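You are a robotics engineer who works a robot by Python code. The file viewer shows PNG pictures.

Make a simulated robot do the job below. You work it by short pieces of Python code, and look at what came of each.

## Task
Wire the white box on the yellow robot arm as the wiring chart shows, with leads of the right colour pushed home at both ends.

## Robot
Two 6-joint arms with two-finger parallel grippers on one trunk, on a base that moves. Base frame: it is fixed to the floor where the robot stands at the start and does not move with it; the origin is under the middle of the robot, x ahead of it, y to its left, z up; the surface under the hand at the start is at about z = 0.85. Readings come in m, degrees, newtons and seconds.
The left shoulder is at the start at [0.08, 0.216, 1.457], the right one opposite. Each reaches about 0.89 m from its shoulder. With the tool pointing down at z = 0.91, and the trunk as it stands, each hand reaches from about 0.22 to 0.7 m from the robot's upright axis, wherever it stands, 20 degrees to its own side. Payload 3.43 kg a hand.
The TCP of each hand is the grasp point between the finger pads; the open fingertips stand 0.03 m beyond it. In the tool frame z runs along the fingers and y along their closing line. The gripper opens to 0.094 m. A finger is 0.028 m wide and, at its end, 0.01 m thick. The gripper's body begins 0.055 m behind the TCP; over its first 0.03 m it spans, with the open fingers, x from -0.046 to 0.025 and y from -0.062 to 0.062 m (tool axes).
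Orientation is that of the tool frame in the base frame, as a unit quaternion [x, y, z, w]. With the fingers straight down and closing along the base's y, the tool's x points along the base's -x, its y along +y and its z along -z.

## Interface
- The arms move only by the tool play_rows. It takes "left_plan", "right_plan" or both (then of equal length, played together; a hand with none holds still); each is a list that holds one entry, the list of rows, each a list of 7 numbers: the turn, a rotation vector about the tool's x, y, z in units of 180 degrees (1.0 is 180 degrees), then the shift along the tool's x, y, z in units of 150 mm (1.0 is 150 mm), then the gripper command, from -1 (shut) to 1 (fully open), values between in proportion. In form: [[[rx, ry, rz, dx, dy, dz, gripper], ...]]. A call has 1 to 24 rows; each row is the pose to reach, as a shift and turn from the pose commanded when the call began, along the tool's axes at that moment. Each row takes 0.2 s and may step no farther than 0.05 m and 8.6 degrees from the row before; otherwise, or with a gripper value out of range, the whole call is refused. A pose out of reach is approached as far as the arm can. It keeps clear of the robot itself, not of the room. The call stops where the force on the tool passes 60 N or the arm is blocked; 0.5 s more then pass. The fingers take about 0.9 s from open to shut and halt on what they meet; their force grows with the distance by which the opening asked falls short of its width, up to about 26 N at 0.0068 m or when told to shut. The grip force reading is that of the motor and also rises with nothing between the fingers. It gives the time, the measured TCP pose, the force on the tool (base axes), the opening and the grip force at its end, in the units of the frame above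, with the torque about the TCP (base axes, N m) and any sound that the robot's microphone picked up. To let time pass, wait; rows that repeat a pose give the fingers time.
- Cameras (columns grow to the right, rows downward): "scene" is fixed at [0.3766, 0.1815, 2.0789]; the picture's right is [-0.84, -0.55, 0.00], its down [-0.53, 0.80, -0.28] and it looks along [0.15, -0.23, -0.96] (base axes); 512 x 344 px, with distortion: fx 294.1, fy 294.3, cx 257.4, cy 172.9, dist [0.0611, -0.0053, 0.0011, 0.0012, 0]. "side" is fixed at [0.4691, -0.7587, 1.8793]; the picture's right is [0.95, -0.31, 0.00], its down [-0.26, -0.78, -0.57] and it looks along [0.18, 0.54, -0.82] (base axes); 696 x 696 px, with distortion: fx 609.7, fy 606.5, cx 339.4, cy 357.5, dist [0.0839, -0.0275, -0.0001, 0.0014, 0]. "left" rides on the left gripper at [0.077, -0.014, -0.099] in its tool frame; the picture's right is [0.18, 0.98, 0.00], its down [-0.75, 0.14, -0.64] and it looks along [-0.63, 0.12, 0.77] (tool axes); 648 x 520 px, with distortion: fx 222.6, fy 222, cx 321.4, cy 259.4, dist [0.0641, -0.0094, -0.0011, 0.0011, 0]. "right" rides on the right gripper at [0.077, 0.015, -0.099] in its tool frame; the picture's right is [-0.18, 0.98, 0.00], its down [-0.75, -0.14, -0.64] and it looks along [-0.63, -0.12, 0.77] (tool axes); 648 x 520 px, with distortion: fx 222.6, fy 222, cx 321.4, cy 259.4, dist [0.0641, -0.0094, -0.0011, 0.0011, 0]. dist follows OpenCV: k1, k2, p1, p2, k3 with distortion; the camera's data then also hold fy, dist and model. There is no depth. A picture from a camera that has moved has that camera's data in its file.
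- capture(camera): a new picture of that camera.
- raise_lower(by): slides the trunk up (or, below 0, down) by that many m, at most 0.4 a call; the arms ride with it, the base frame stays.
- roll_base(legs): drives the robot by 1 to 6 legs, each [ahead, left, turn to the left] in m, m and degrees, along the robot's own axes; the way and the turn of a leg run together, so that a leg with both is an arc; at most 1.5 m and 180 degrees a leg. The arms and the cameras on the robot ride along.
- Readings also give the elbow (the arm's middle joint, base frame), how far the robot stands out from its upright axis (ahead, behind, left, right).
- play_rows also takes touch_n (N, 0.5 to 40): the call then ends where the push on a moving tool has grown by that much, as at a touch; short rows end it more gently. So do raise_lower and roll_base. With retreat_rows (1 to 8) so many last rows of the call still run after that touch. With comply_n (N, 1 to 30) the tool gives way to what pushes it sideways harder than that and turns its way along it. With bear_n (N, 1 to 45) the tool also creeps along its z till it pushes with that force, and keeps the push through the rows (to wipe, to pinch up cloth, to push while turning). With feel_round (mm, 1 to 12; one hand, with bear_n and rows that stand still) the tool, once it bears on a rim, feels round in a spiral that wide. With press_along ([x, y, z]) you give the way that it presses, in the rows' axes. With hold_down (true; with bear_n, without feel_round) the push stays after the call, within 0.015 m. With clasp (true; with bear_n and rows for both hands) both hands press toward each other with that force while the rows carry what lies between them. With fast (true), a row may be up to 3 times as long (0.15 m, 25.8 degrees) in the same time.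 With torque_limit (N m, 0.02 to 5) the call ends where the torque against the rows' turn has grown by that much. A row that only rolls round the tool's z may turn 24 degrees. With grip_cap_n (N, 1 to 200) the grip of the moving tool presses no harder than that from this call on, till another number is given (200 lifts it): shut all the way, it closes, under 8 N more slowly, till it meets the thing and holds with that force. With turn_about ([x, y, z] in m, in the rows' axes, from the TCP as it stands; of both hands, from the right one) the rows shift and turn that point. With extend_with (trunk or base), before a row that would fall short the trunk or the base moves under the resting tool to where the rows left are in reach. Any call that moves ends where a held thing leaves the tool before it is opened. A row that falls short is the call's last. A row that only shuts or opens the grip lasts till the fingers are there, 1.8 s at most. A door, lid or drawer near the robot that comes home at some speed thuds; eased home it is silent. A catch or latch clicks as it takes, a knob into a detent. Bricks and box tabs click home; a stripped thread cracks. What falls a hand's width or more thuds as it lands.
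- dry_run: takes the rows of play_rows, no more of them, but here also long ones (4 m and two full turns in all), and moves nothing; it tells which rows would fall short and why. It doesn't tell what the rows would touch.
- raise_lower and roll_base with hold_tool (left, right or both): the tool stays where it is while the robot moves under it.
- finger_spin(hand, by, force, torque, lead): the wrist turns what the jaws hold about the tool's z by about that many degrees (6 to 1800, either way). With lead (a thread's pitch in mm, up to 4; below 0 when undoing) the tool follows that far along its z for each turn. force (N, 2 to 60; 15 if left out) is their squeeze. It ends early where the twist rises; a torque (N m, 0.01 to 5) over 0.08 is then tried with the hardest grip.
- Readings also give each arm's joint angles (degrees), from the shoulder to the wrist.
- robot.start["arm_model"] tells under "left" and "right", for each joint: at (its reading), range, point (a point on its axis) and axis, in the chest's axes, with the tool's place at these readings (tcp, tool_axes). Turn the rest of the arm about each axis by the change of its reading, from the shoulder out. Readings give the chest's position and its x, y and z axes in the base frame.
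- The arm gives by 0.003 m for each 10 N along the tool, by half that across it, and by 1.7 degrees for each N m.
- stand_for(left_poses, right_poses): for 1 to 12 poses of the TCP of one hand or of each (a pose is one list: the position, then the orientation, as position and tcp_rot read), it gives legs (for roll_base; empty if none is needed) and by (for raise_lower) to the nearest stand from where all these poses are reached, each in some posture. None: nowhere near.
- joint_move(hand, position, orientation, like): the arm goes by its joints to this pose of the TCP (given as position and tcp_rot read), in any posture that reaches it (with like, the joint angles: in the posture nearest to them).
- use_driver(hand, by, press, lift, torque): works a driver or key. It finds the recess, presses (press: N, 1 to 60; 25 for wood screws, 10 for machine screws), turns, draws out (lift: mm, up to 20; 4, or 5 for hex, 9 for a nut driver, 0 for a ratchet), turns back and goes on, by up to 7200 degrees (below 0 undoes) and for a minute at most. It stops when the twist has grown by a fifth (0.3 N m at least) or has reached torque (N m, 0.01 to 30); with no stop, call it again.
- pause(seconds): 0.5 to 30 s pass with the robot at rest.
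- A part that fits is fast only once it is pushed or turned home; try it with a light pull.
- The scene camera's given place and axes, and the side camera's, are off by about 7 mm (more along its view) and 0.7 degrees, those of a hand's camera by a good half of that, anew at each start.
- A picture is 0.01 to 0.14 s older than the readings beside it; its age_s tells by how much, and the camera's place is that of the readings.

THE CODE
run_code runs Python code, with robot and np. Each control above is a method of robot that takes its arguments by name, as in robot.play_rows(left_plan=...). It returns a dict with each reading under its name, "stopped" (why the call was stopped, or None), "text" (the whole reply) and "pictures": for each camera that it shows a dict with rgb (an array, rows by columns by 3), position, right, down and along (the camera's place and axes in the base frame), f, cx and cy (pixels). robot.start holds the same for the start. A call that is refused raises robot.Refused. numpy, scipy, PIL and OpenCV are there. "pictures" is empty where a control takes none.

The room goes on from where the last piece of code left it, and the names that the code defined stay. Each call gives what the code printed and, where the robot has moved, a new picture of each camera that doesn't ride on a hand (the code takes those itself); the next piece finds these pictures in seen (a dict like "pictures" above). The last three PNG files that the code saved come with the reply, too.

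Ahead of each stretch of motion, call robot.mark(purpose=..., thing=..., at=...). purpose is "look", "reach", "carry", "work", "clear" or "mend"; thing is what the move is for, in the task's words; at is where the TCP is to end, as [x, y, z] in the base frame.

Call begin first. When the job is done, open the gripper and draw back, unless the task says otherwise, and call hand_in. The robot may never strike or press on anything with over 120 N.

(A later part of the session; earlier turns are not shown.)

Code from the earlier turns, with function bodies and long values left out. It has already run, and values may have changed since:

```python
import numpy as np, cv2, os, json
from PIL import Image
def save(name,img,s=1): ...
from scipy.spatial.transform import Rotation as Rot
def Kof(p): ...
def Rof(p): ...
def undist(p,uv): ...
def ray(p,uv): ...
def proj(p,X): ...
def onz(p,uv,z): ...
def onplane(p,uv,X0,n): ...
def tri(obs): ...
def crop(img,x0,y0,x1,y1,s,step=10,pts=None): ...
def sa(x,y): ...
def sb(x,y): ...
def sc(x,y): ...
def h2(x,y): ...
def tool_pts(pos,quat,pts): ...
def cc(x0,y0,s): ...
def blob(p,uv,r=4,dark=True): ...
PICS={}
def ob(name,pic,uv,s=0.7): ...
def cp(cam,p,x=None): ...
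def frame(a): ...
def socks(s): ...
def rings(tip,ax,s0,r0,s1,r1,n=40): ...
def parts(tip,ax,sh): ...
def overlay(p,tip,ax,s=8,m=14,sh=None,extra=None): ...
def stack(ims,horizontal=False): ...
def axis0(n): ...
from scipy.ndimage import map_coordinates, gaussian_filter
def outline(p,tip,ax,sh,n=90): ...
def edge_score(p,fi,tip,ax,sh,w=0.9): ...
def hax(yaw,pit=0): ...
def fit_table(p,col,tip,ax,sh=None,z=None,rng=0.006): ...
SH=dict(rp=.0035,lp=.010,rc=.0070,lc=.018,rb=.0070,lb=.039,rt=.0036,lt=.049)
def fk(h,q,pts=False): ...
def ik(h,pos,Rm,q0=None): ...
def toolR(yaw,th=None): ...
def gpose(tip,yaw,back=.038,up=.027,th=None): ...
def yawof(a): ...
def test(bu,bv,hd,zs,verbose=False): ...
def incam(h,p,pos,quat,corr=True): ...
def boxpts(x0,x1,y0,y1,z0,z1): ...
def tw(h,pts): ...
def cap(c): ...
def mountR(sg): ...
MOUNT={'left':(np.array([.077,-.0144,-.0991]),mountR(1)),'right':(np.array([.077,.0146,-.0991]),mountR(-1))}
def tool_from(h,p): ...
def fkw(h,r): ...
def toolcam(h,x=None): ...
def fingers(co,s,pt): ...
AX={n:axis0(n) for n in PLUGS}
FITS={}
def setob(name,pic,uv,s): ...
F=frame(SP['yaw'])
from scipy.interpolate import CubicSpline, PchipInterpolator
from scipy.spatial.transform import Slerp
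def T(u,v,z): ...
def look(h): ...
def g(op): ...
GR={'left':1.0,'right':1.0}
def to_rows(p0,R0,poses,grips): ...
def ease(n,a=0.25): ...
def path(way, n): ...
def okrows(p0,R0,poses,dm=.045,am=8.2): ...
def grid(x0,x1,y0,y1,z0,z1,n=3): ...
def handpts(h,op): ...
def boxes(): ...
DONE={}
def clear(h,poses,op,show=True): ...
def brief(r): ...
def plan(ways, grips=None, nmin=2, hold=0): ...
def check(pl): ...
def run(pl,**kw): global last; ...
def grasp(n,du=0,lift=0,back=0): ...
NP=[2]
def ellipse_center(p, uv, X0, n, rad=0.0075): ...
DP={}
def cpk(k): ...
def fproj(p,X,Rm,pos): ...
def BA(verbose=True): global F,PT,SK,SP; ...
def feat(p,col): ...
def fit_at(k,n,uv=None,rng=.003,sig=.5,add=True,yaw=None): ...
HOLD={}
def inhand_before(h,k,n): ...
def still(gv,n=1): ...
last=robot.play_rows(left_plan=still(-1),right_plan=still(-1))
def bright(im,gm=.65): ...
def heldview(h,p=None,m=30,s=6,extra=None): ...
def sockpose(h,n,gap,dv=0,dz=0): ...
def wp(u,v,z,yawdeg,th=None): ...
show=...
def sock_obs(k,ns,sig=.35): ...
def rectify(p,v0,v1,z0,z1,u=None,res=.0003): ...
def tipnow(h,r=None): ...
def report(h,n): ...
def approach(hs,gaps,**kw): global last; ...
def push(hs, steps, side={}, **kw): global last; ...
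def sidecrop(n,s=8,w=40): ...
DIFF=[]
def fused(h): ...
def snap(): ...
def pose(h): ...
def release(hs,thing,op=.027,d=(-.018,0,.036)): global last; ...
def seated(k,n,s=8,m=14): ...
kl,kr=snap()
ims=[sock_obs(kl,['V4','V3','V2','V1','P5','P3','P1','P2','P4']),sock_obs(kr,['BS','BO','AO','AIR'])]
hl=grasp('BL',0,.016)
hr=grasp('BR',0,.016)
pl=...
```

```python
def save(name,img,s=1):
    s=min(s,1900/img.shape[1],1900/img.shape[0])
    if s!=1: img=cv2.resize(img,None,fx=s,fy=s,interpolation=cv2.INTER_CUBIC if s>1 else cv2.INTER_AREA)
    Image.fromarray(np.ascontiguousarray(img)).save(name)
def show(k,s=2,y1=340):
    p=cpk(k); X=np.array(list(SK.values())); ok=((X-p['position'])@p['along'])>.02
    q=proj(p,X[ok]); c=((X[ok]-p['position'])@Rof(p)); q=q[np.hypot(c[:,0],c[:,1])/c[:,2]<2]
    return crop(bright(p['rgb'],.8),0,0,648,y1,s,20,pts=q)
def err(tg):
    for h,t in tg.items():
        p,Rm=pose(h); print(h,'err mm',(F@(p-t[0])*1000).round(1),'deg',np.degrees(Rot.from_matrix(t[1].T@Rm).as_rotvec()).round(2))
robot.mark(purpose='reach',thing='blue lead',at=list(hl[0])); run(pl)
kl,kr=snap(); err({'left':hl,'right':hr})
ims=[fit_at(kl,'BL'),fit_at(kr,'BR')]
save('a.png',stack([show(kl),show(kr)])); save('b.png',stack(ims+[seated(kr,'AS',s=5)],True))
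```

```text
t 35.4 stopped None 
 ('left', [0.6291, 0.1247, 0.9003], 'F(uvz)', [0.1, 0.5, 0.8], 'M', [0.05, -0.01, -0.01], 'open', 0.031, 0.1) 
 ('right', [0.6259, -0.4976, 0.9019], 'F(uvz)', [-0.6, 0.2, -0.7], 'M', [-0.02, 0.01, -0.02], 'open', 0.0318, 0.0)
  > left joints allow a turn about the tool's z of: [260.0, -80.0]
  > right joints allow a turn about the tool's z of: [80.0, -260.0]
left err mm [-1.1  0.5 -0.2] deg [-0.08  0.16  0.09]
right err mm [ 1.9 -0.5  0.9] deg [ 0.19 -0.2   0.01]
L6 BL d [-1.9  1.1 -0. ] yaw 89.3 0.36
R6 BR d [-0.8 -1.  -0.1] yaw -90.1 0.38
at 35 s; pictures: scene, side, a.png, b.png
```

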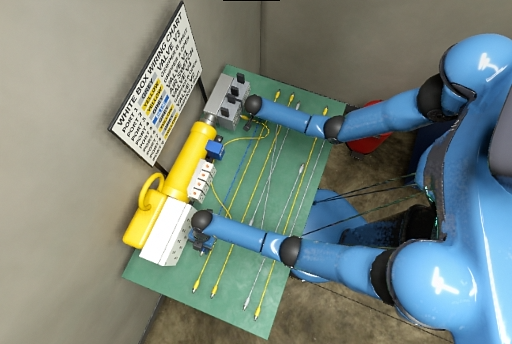

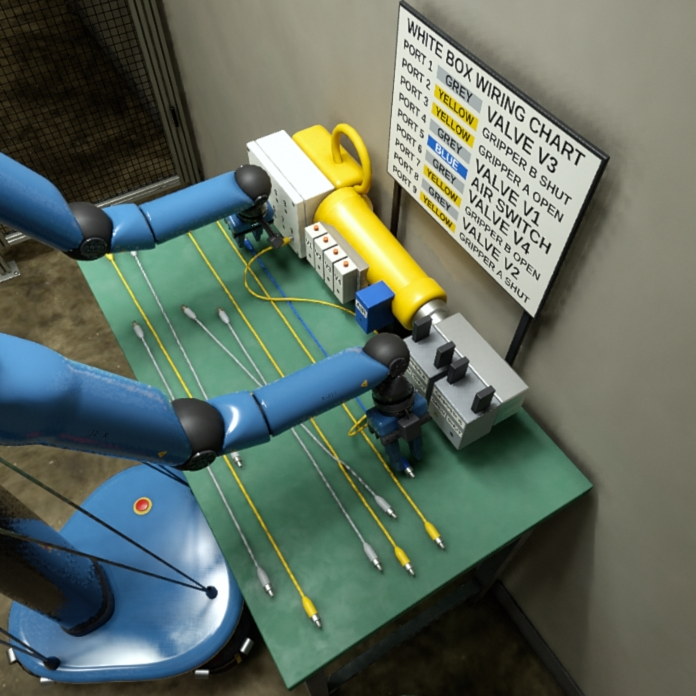

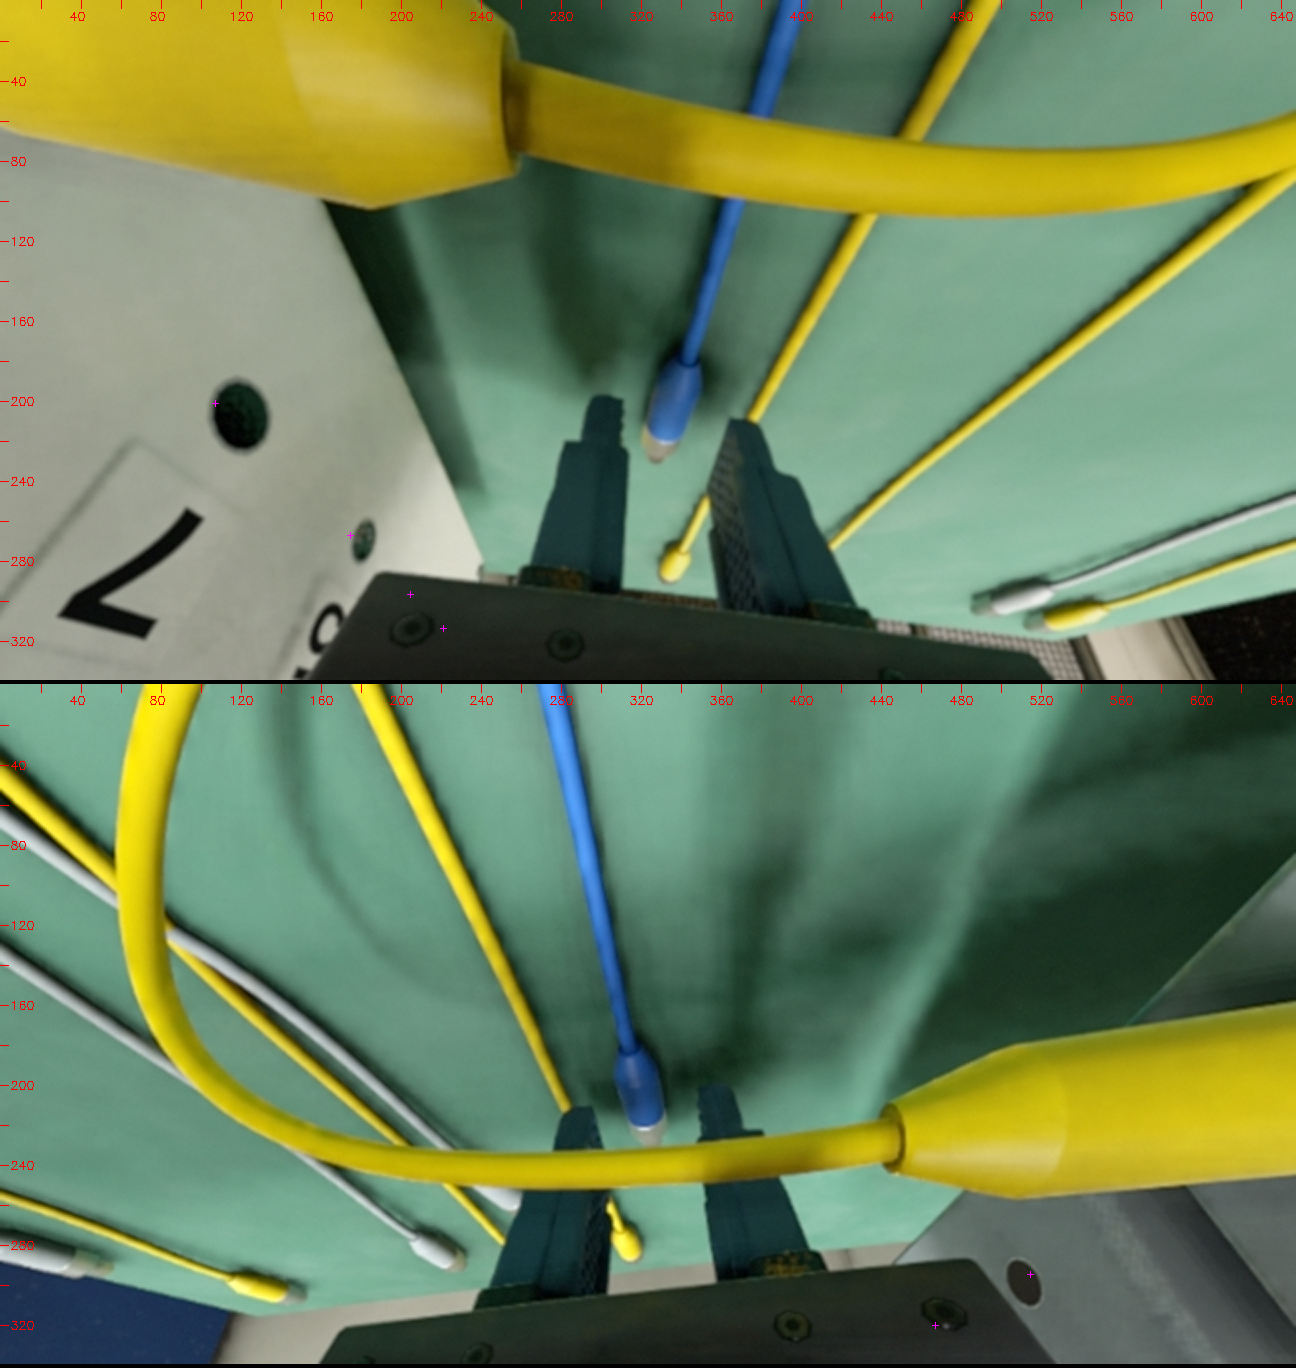

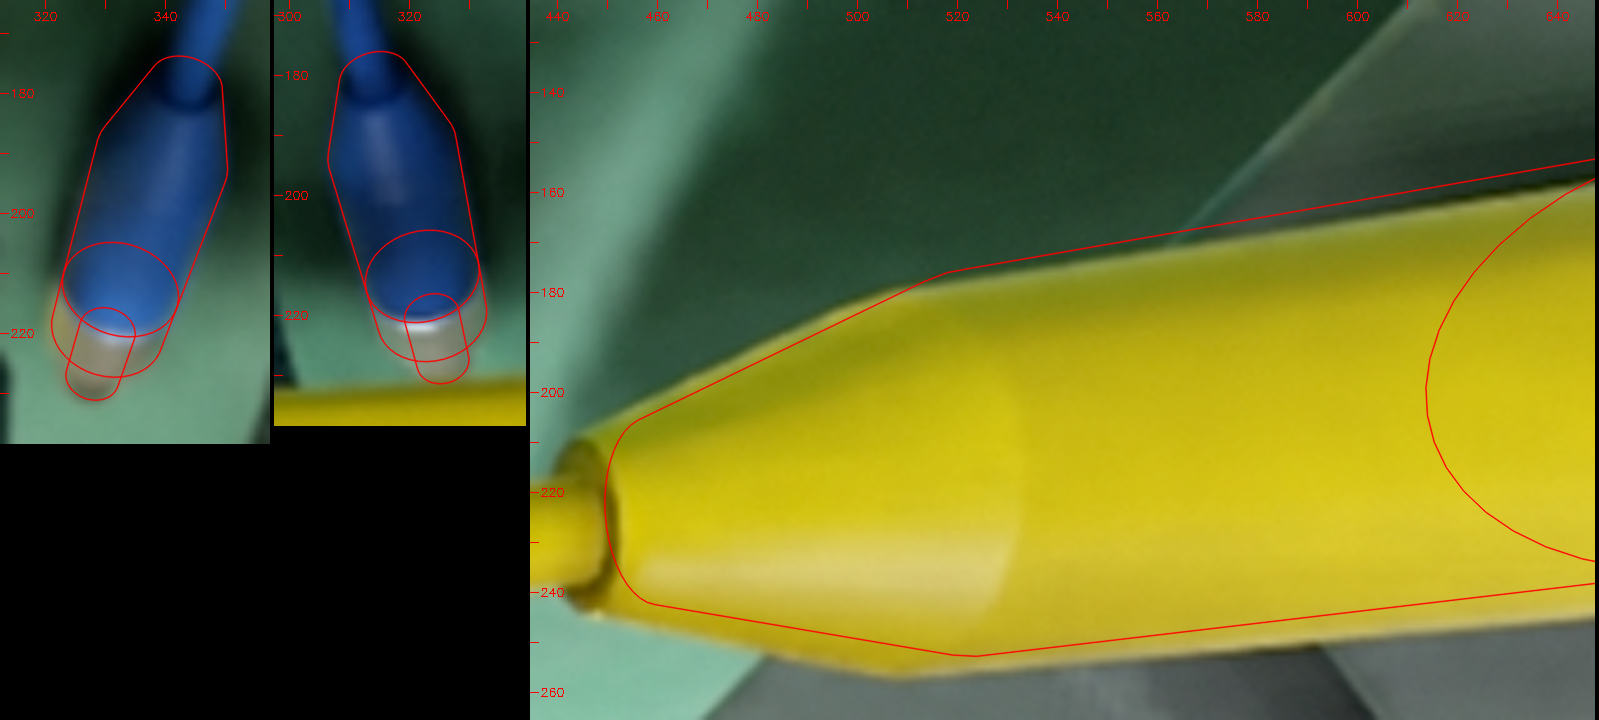

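```python
def sock_at(k,n,uv,sig=.6):
    p=cpk(k); c,rr_,v=ellipse_center(p,uv,SK[n],F[0]); print(k,n,c.round(1),'r',round(rr_,1)); setob(n,k,c,sig); return np.ascontiguousarray(v[::2,::2])
ims=[sock_at(kl,'P7',(119,207)),sock_at(kl,'P5',(181.5,269.5)),sock_at(kr,'BO',(511.5,299.5))]
BA()
def fit_held(h,p=None,free_pitch=False):
    # slide the plug along its axis (and tip it, if asked) till its outline fits the picture
    p=p or look(h); tc=toolcam(h); tc['rgb']=p['rgb']; tt,aa,col=HOLD[h]; fi=feat(tc,col)
    def mk(x):
        Rp=Rot.from_rotvec([0,np.radians(x[1]),0]); c=tt-aa*.033; a=Rp.apply(aa); return c+aa*x[0]*.001+a*.033,a
    def sc_(x):
        P_,N=outline(tc,*mk(x),SH,120)
        ok=(P_[:,0]>np.where(P_[:,1]>220,334,329)) if h=='left' else (P_[:,0]<np.where(P_[:,1]>222,329,332))
        a=P_-N; b=P_+N
        return -((map_coordinates(fi,a[:,::-1].T,order=1)-map_coordinates(fi,b[:,::-1].T,order=1))*ok).sum()/ok.sum()
    x=min(([a,b] for a in np.arange(-4,4.01,.2) for b in (np.arange(-6,6.1,.5) if free_pitch else [0])),key=sc_)
    return x,mk(x),-sc_(x)
def pick(ns,thing,dus={}):
    global last
    out={}
    for h,n in ns.items():
        p0,R0=pose(h); tg=grasp(n,dus.get(h,0)); ps=path([(p0,R0),tg],4)+[tg]
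        clear(h,ps,(GR[h]+1)*.047); out[h+'_plan']=[to_rows(p0,R0,ps,[GR[h]]*4+[-1])]; GR[h]=-1
    robot.mark(purpose='reach',thing=thing,at=list(tg[0]))
    last=robot.play_rows(**out); brief(last); ims=[]
    for h,n in ns.items():
        t,Rm=pose(h); tt=Rm.T@(PT['t'+n]-t); aa=Rm.T@AX[n]; lat=tt[1]; tt[1]=0; aa[1]=0; HOLD[h]=(tt,aa/np.linalg.norm(aa),n[0])
        x,m_,s=fit_held(h); print(h,'ahead,below',((toolR(0)@tt)[[0,2]]*1000).round(1),'lat',round(lat*1000,1),'picture says axial',np.round(x,1),round(s,2),'free',np.round(fit_held(h,free_pitch=True)[0],1)); ims.append(heldview(h))
    return stack(ims,True)
for n,k in(('BL',kl),('BR',kr)): a=AX[n]+FITS[k,n][1]*.5; AX[n]=a/np.linalg.norm(a)
BACK=.038; UPG=.0266
save('a.png',stack([stack(ims,True),pick({'left':'BL','right':'BR'},'blue lead')]))
```

```text
L6 P7 [120.8 207.9] r 4.8
L6 P5 [181.8 269.9] r 4.7
R6 BO [511.1 298.9] r 4.4
cost 56.8 418
side [2.  4.8 2.8] [-0.05 -0.06  0.42] sd [2.7 2.7 1.6]
scene [  0.    0.8 -10.6] [ 0.26 -0.34 -0.65] sd [4.4 4.3 2.7]
left [-7.   1.1  5. ] [-0.18 -0.39 -0.02] sd [0.3 0.5 0.5]
right [-2.9  0.9  1.6] [-0.05  0.19 -0.48] sd [0.2 0.5 0.5]
yaw=0.2222(1.4) uP=0.6977(0.4) vP=0.1969(1.1) dP=0.0400(0.1) zP=0.9253(0.6) zT=0.9853(0.6) uV=0.6979(0.4) vV=-0.0413(0.9) dV=0.0380(0.1) zV=0.9402(0.7) uA=0.6985(0.8) vA=-0.2404(1.2) zA=0.9391(0.9) uG=0.6974(0.7) vG=-0.3869(1.0) dG=0.0440(0.3) DG=0.0999(0.4) zG=0.9399(0.7) zt=0.8585(0.7) fw=0.0134(0.1) fz=0.0281(0.7) sx=0.0242(0.5) sz=-0.0645(0.7) sy1=0.0391(0.4) sy2=0.0214(0.2) 12.73256076352814
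L2 [-0.1 -0.5  0.3] [ 0.04 -0.03 -0.02]
R2 [ 0.  -0.4 -0.2] [ 0.04 -0.01  0.04]
L4 [ 0.3 -0.4  0.1] [0.02 0.05 0.02]
R4 [0.1 0.1 0.2] [-0.01  0.    0.01]
L5 [ 0.2 -0.3 -0.6] [0.03 0.01 0.06]
R5 [-0.1  0.  -0.5] [0.01 0.01 0.01]
L6 [-1.1 -0.5 -1.1] [ 0.01 -0.05  0.02]
R6 [ 0.3 -0.4 -0. ] [ 0.01  0.02 -0.02]
 big bfr C0 [2.45 0.57]
left clear [(('cam', 'plugP9'), 20, 3), (('body', 'box'), 21, 0), (('body', 'plugP9'), 31, 3), (('cam', 'valves'), 32, 0)]
right clear [(('body', 'plugAS'), 7, 3), (('body', 'grips'), 24, 0), (('finger', 'plugAS'), 26, 3), (('cam', 'plugAS'), 30, 3)]
t 37.3 stopped None 
 ('left', [0.6291, 0.1239, 0.8859], 'F(uvz)', [-0.1, 0.5, 0.3], 'M', [-0.02, 0.04, 0.02], 'open', 0.0131, 26.4) 
 ('right', [0.6244, -0.4974, 0.8849], 'F(uvz)', [0.1, 0.1, 0.5], 'M', [0.02, 0.0, -0.01], 'open', 0.0133, 26.0)
  > left joints allow a turn about the tool's z of: [260.0, -80.0]
  > right joints allow a turn about the tool's z of: [80.0, -260.0]
left ahead,below [ 37.6 -26.8] lat -0.8 picture says axial [-0.6  0. ] 0.23 free [-0.8  1. ]
right ahead,below [ 37.9 -26.8] lat -0.8 picture says axial [0. 0.] 0.24 free [0. 3.]
at 37 s; pictures: scene, side, a.png
```

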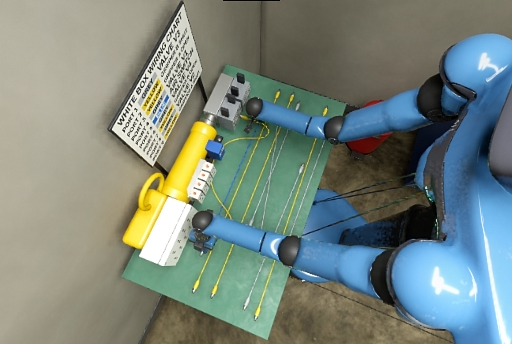

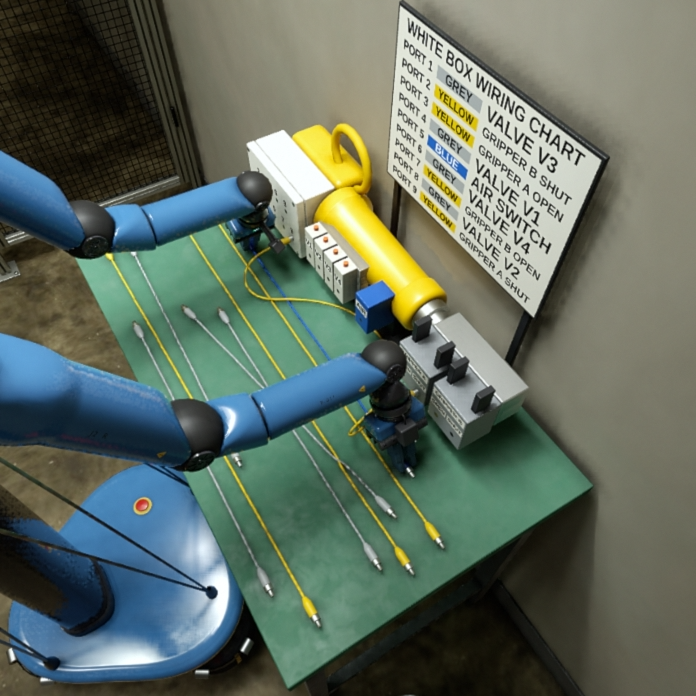

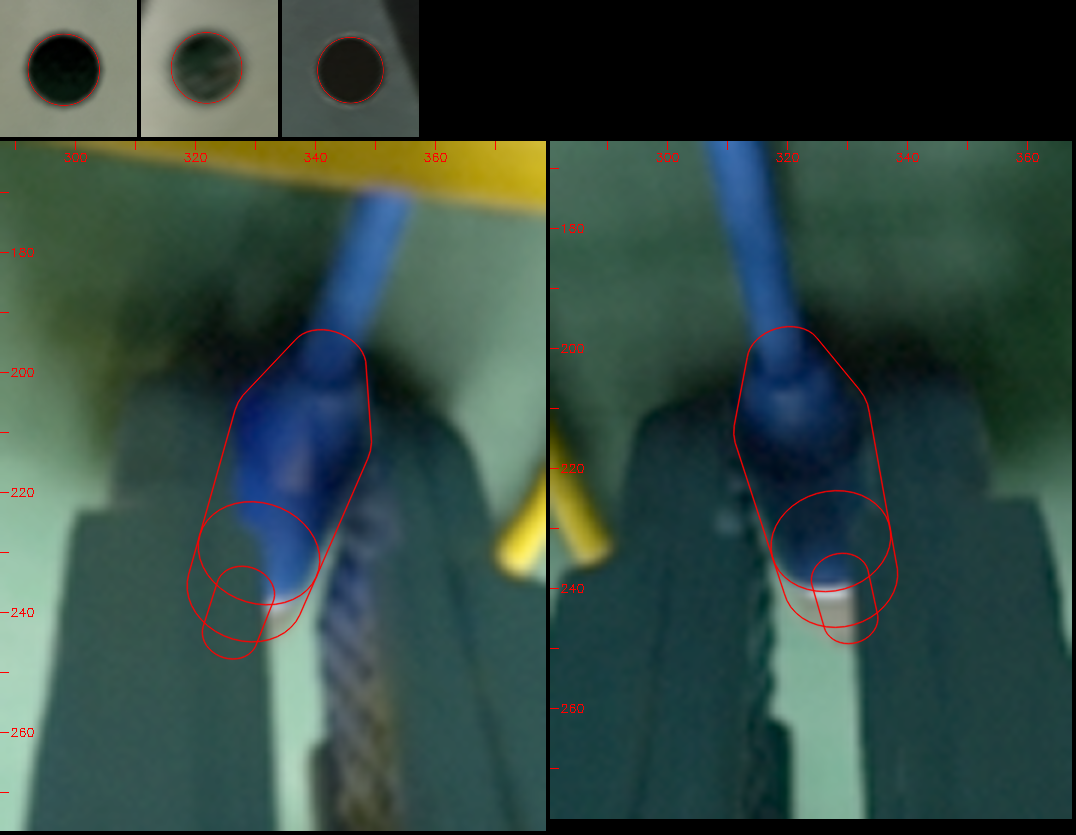

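```python
save('a.png',stack([stack([crop(PICS['L5'][1]['rgb'],170,0,250,70,10),crop(PICS['R5'][1]['rgb'],325,10,405,80,10)],True),
 stack([crop(PICS['R1'][1]['rgb'],320,145,400,205,10),crop(PICS['R1'][1]['rgb'],555,45,635,105,10)],True)]))
sd=robot.capture(camera='side')['pictures']['side']; scn=robot.capture(camera='scene')['pictures']['scene']
save('b.png',stack([crop(sd['rgb'],220,220,420,470,4),crop(scn['rgb'],190,90,300,250,6)],True))
save('c.png',stack([crop(bright(look('left')['rgb']),0,0,648,340,1),crop(bright(look('right')['rgb']),0,0,648,340,1)],True))
```

```text
at 37 s; pictures: a.png, b.png, c.png
```

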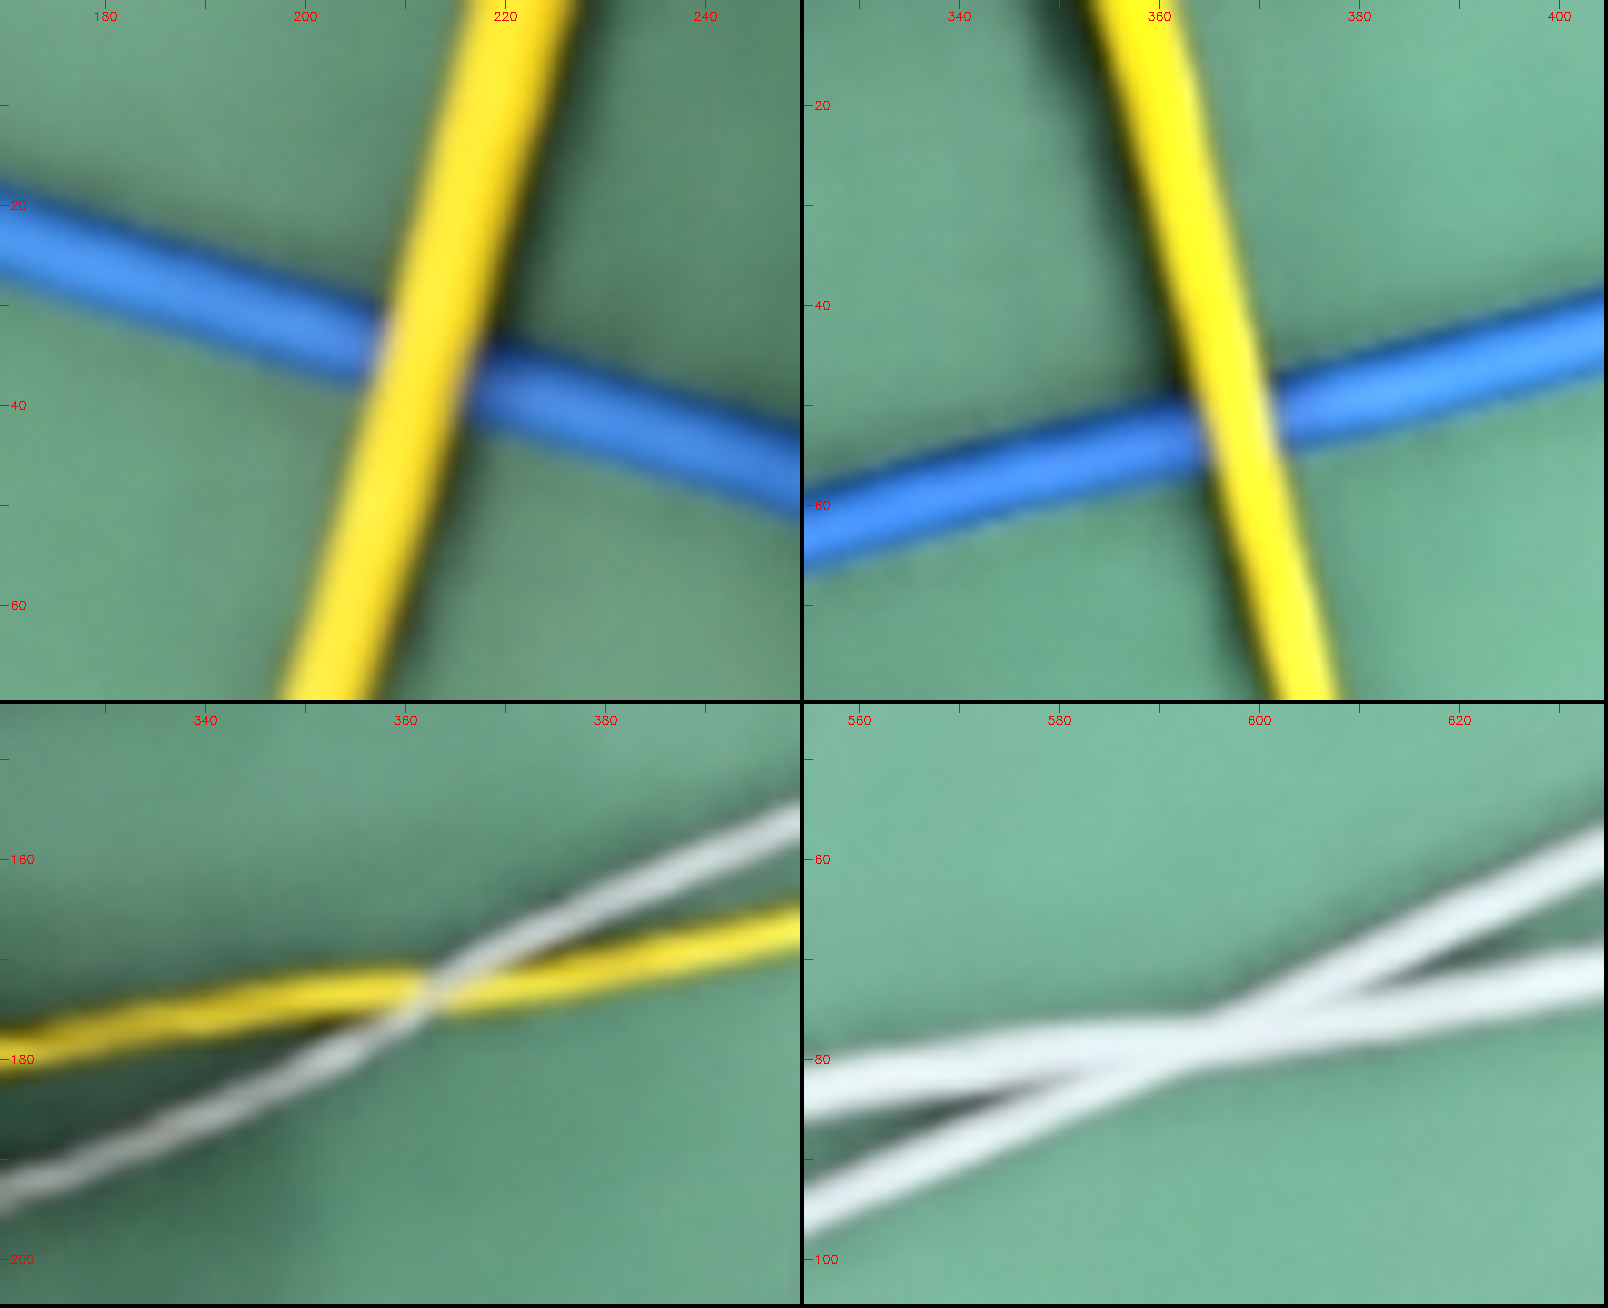

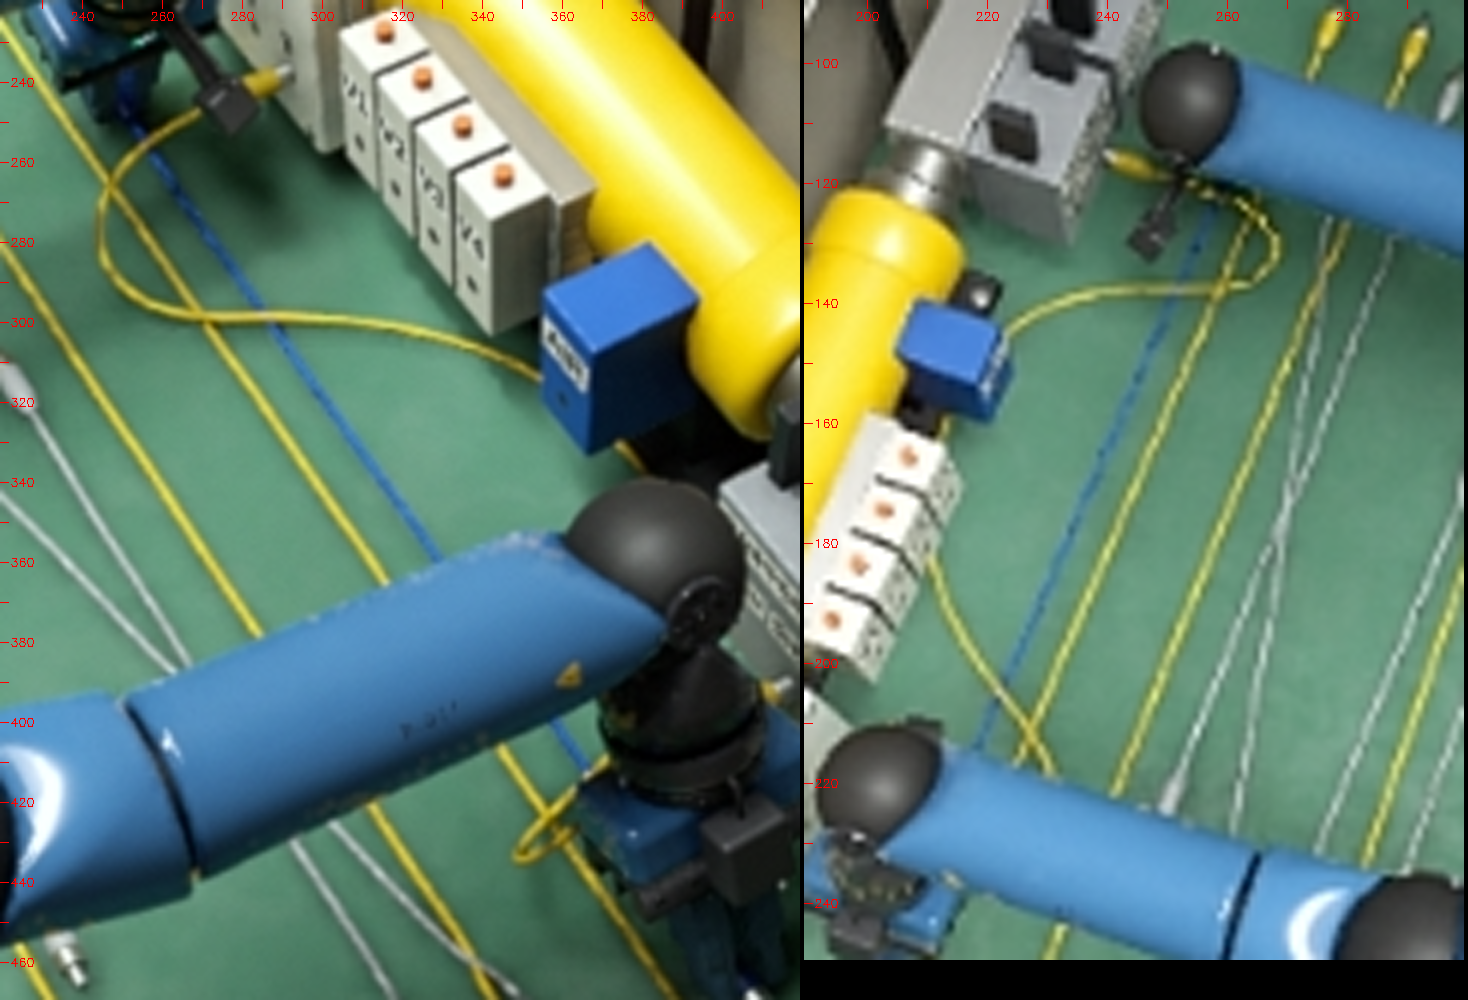

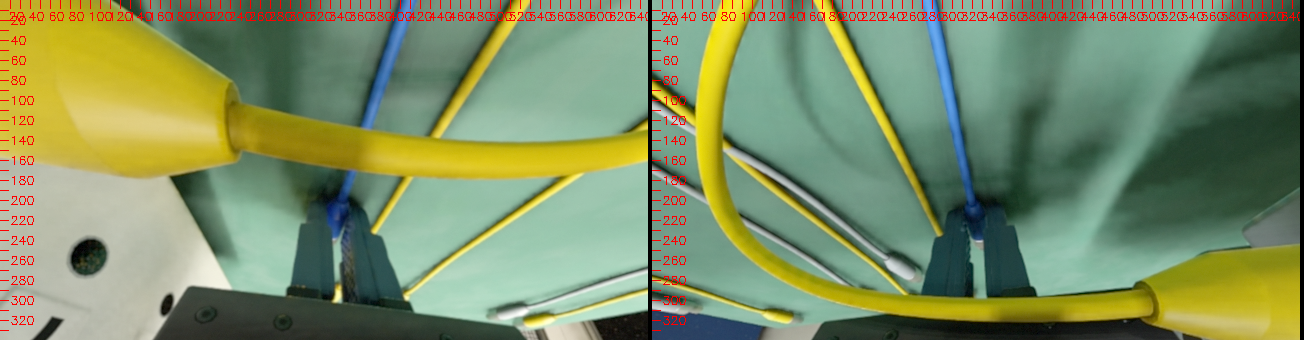

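```python
print('apex',F@tri([(cp('side',sd),(348.5,432)),(cp('scene',scn),(267.5,129))])[0])
def path(way,n,knots=None):
    ps=np.array([w[0] for w in way]); Rs=Rot.from_matrix([w[1] for w in way])
    d=np.maximum(np.linalg.norm(np.diff(ps,axis=0),axis=1)/.035,(Rs[:-1].inv()*Rs[1:]).magnitude()/np.radians(7.5))+1e-3
    k=np.r_[0,np.cumsum(d)]/d.sum() if knots is None else np.r_[0,knots]; s=np.clip(ease(n,.2),0,1); k[-1]=1
    return list(zip(PchipInterpolator(k,ps)(s),Slerp(k,Rs)(s).as_matrix()))
def plan(ways,grips=None,nmin=2,hold=0,knots=None):
    st_={h:pose(h) for h in ways}
    for n in range(nmin,25):
        ps={h:path([st_[h]]+ways[h],n,knots) for h in ways}
        if all(okrows(*st_[h],ps[h]) for h in ways): break
    else: raise Exception('too long')
    out={}; gs={}
    for h in ways:
        gv=np.full(n,float(GR[h]))
        if grips and h in grips:
            v,a,b=grips[h]; gv=np.interp((np.arange(n)+1)/n,[a,b],[GR[h],v])
        ps[h]=ps[h]+[ps[h][-1]]*hold; gv=np.r_[gv,[gv[-1]]*hold]; gs[h]=gv
        out[h+'_plan']=[to_rows(*st_[h],ps[h],gv)]
    return out,ps,gs
sl=sockpose('left','P5',.02); sr=sockpose('right','AIR',.02)
pl=plan({'left':[wp(.626,.120,.903,89),wp(.618,.108,.915,86),wp(.605,.11,.945,45),sl],
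         'right':[wp(.60,-.495,.905,-90),wp(.495,-.468,.92,-85),wp(.50,-.335,.965,-42),sr]},knots=[.12,.36,.68,1],nmin=23); m=check(pl)
if m>.004:
    robot.mark(purpose='carry',thing='blue lead',at=list(sl[0])); run(pl)
    kl,kr=snap(); err({'left':sl,'right':sr})
    for h in('left','right'): print(h,fit_held(h,free_pitch=True)[0])
    save('a.png',stack([show(kl),show(kr)])); save('b.png',stack([heldview('left',m=45),heldview('right',m=45)],True))
```

```text
apex [ 0.5612 -0.427   0.9142]
left clear [(('cam', 'plugP9'), 20, 0), (('body', 'box'), 22, 0), (('body', 'plugP9'), 29, 7), (('cam', 'valves'), 33, 0)]
right clear [(('body', 'plugAS'), 8, 0), (('body', 'grips'), 28, 0), (('finger', 'plugAS'), 28, 0), (('cam', 'plugAS'), 31, 0)]
rows 23 dry: every row is in reach
t 41.4 stopped stopped in row 19 (left hand): the held thing left the tool; the commanded pose is now the measured one 
 ('left', [0.6068, 0.1096, 0.9486], 'F(uvz)', [0.1, -0.5, 1.0], 'M', [0.02, 0.01, 0.02], 'open', 0.0, 19.4) 
 ('right', [0.5179, -0.302, 0.9661], 'F(uvz)', [0.4, -0.1, 0.0], 'M', [0.03, 0.01, 0.01], 'open', 0.0132, 25.8)
  > left joints allow a turn about the tool's z of: [190.0, -140.0]
  > right joints allow a turn about the tool's z of: [120.0, -220.0]
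  > stopped in row 19 (left hand): the held thing left the tool; the commanded pose is now the measured one
left err mm [-33.7  -6.6  -4.1] deg [-12.14  -0.63 -29.8 ]
right err mm [-121.9  -61.9   -0.2] deg [10.88 -0.13 27.54]
left [np.float64(4.000000000000007), np.float64(6.0)]
right [np.float64(4.000000000000007), np.float64(6.0)]
at 43 s; pictures: scene, side, a.png, b.png
```

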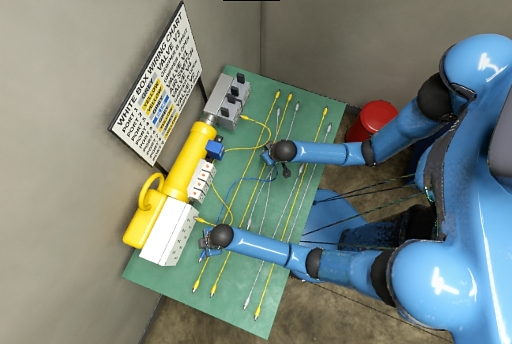

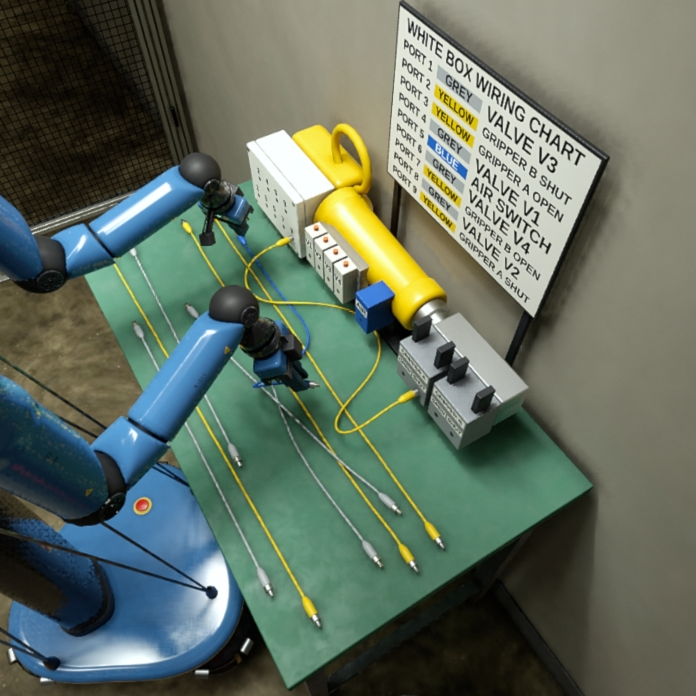

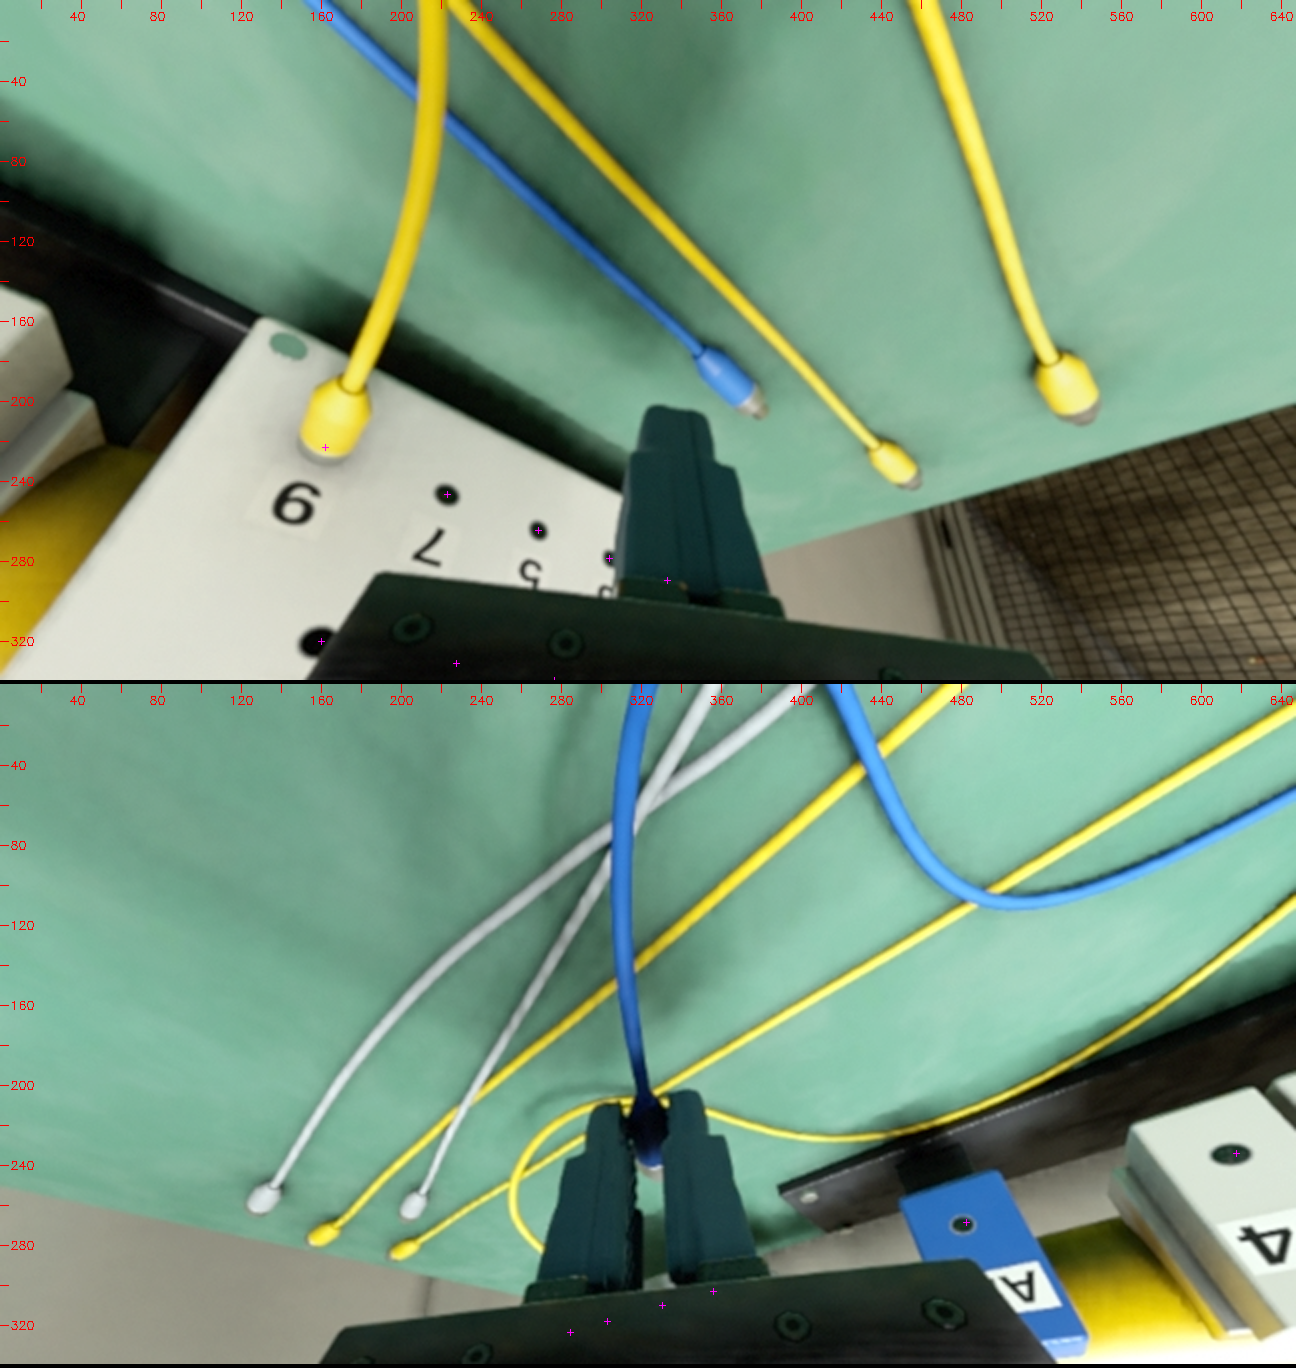

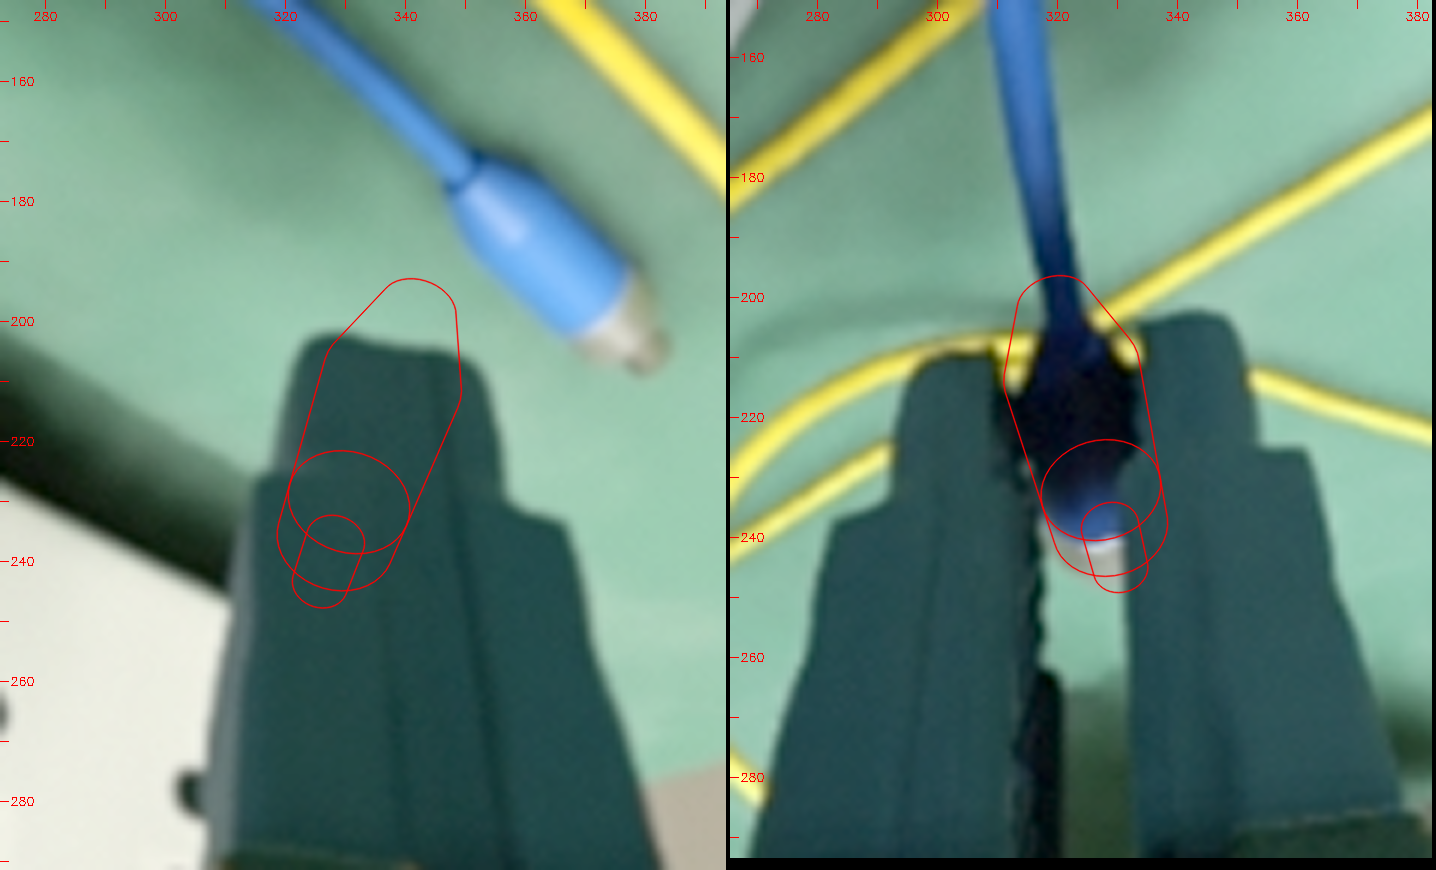

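```python
sd=robot.capture(camera='side')['pictures']['side']; scn=robot.capture(camera='scene')['pictures']['scene']
t,Rm=pose('right'); tipw=t+Rm@HOLD['right'][0]; aw=Rm@HOLD['right'][1]
Sd=cp('side',sd); Sd['rgb']=bright(sd['rgb'],.7); Sc_=cp('scene',scn); Sc_['rgb']=bright(scn['rgb'],.7)
fp=np.array([[a*.0134,b*.0066,.0285] for a in(-1,1) for b in(-1,1)]+[[a*.014,b*.0166,.028] for a in(-1,1) for b in(-1,1)])@Rm.T+t
tc=toolcam('right'); tc['rgb']=bright(look('right')['rgb'],.45)
save('a.png',stack([overlay(Sd,tipw,aw,s=14,m=16,extra=proj(Sd,fp)),crop(Sd['rgb'],285,362,335,405,14)],True))
save('b.png',stack([overlay(Sc_,tipw,aw,s=14,m=16,extra=proj(Sc_,fp)),crop(tc['rgb'],295,180,355,260,12)],True))
save('c.png',crop(sd['rgb'],160,200,470,600,4))
for h in('left','right'): print(h,np.mean([d[1] for d in DIFF if d[0]==h],0)*1000,np.std([d[1] for d in DIFF if d[0]==h],0)*1000)
```

```text
left [-0.532  -0.7647 -0.5988] [0.6586 0.8507 0.9768]
right [ 0.8166 -0.1856 -0.7468] [0.4068 0.4981 0.3706]
at 43 s; pictures: a.png, b.png, c.png
```

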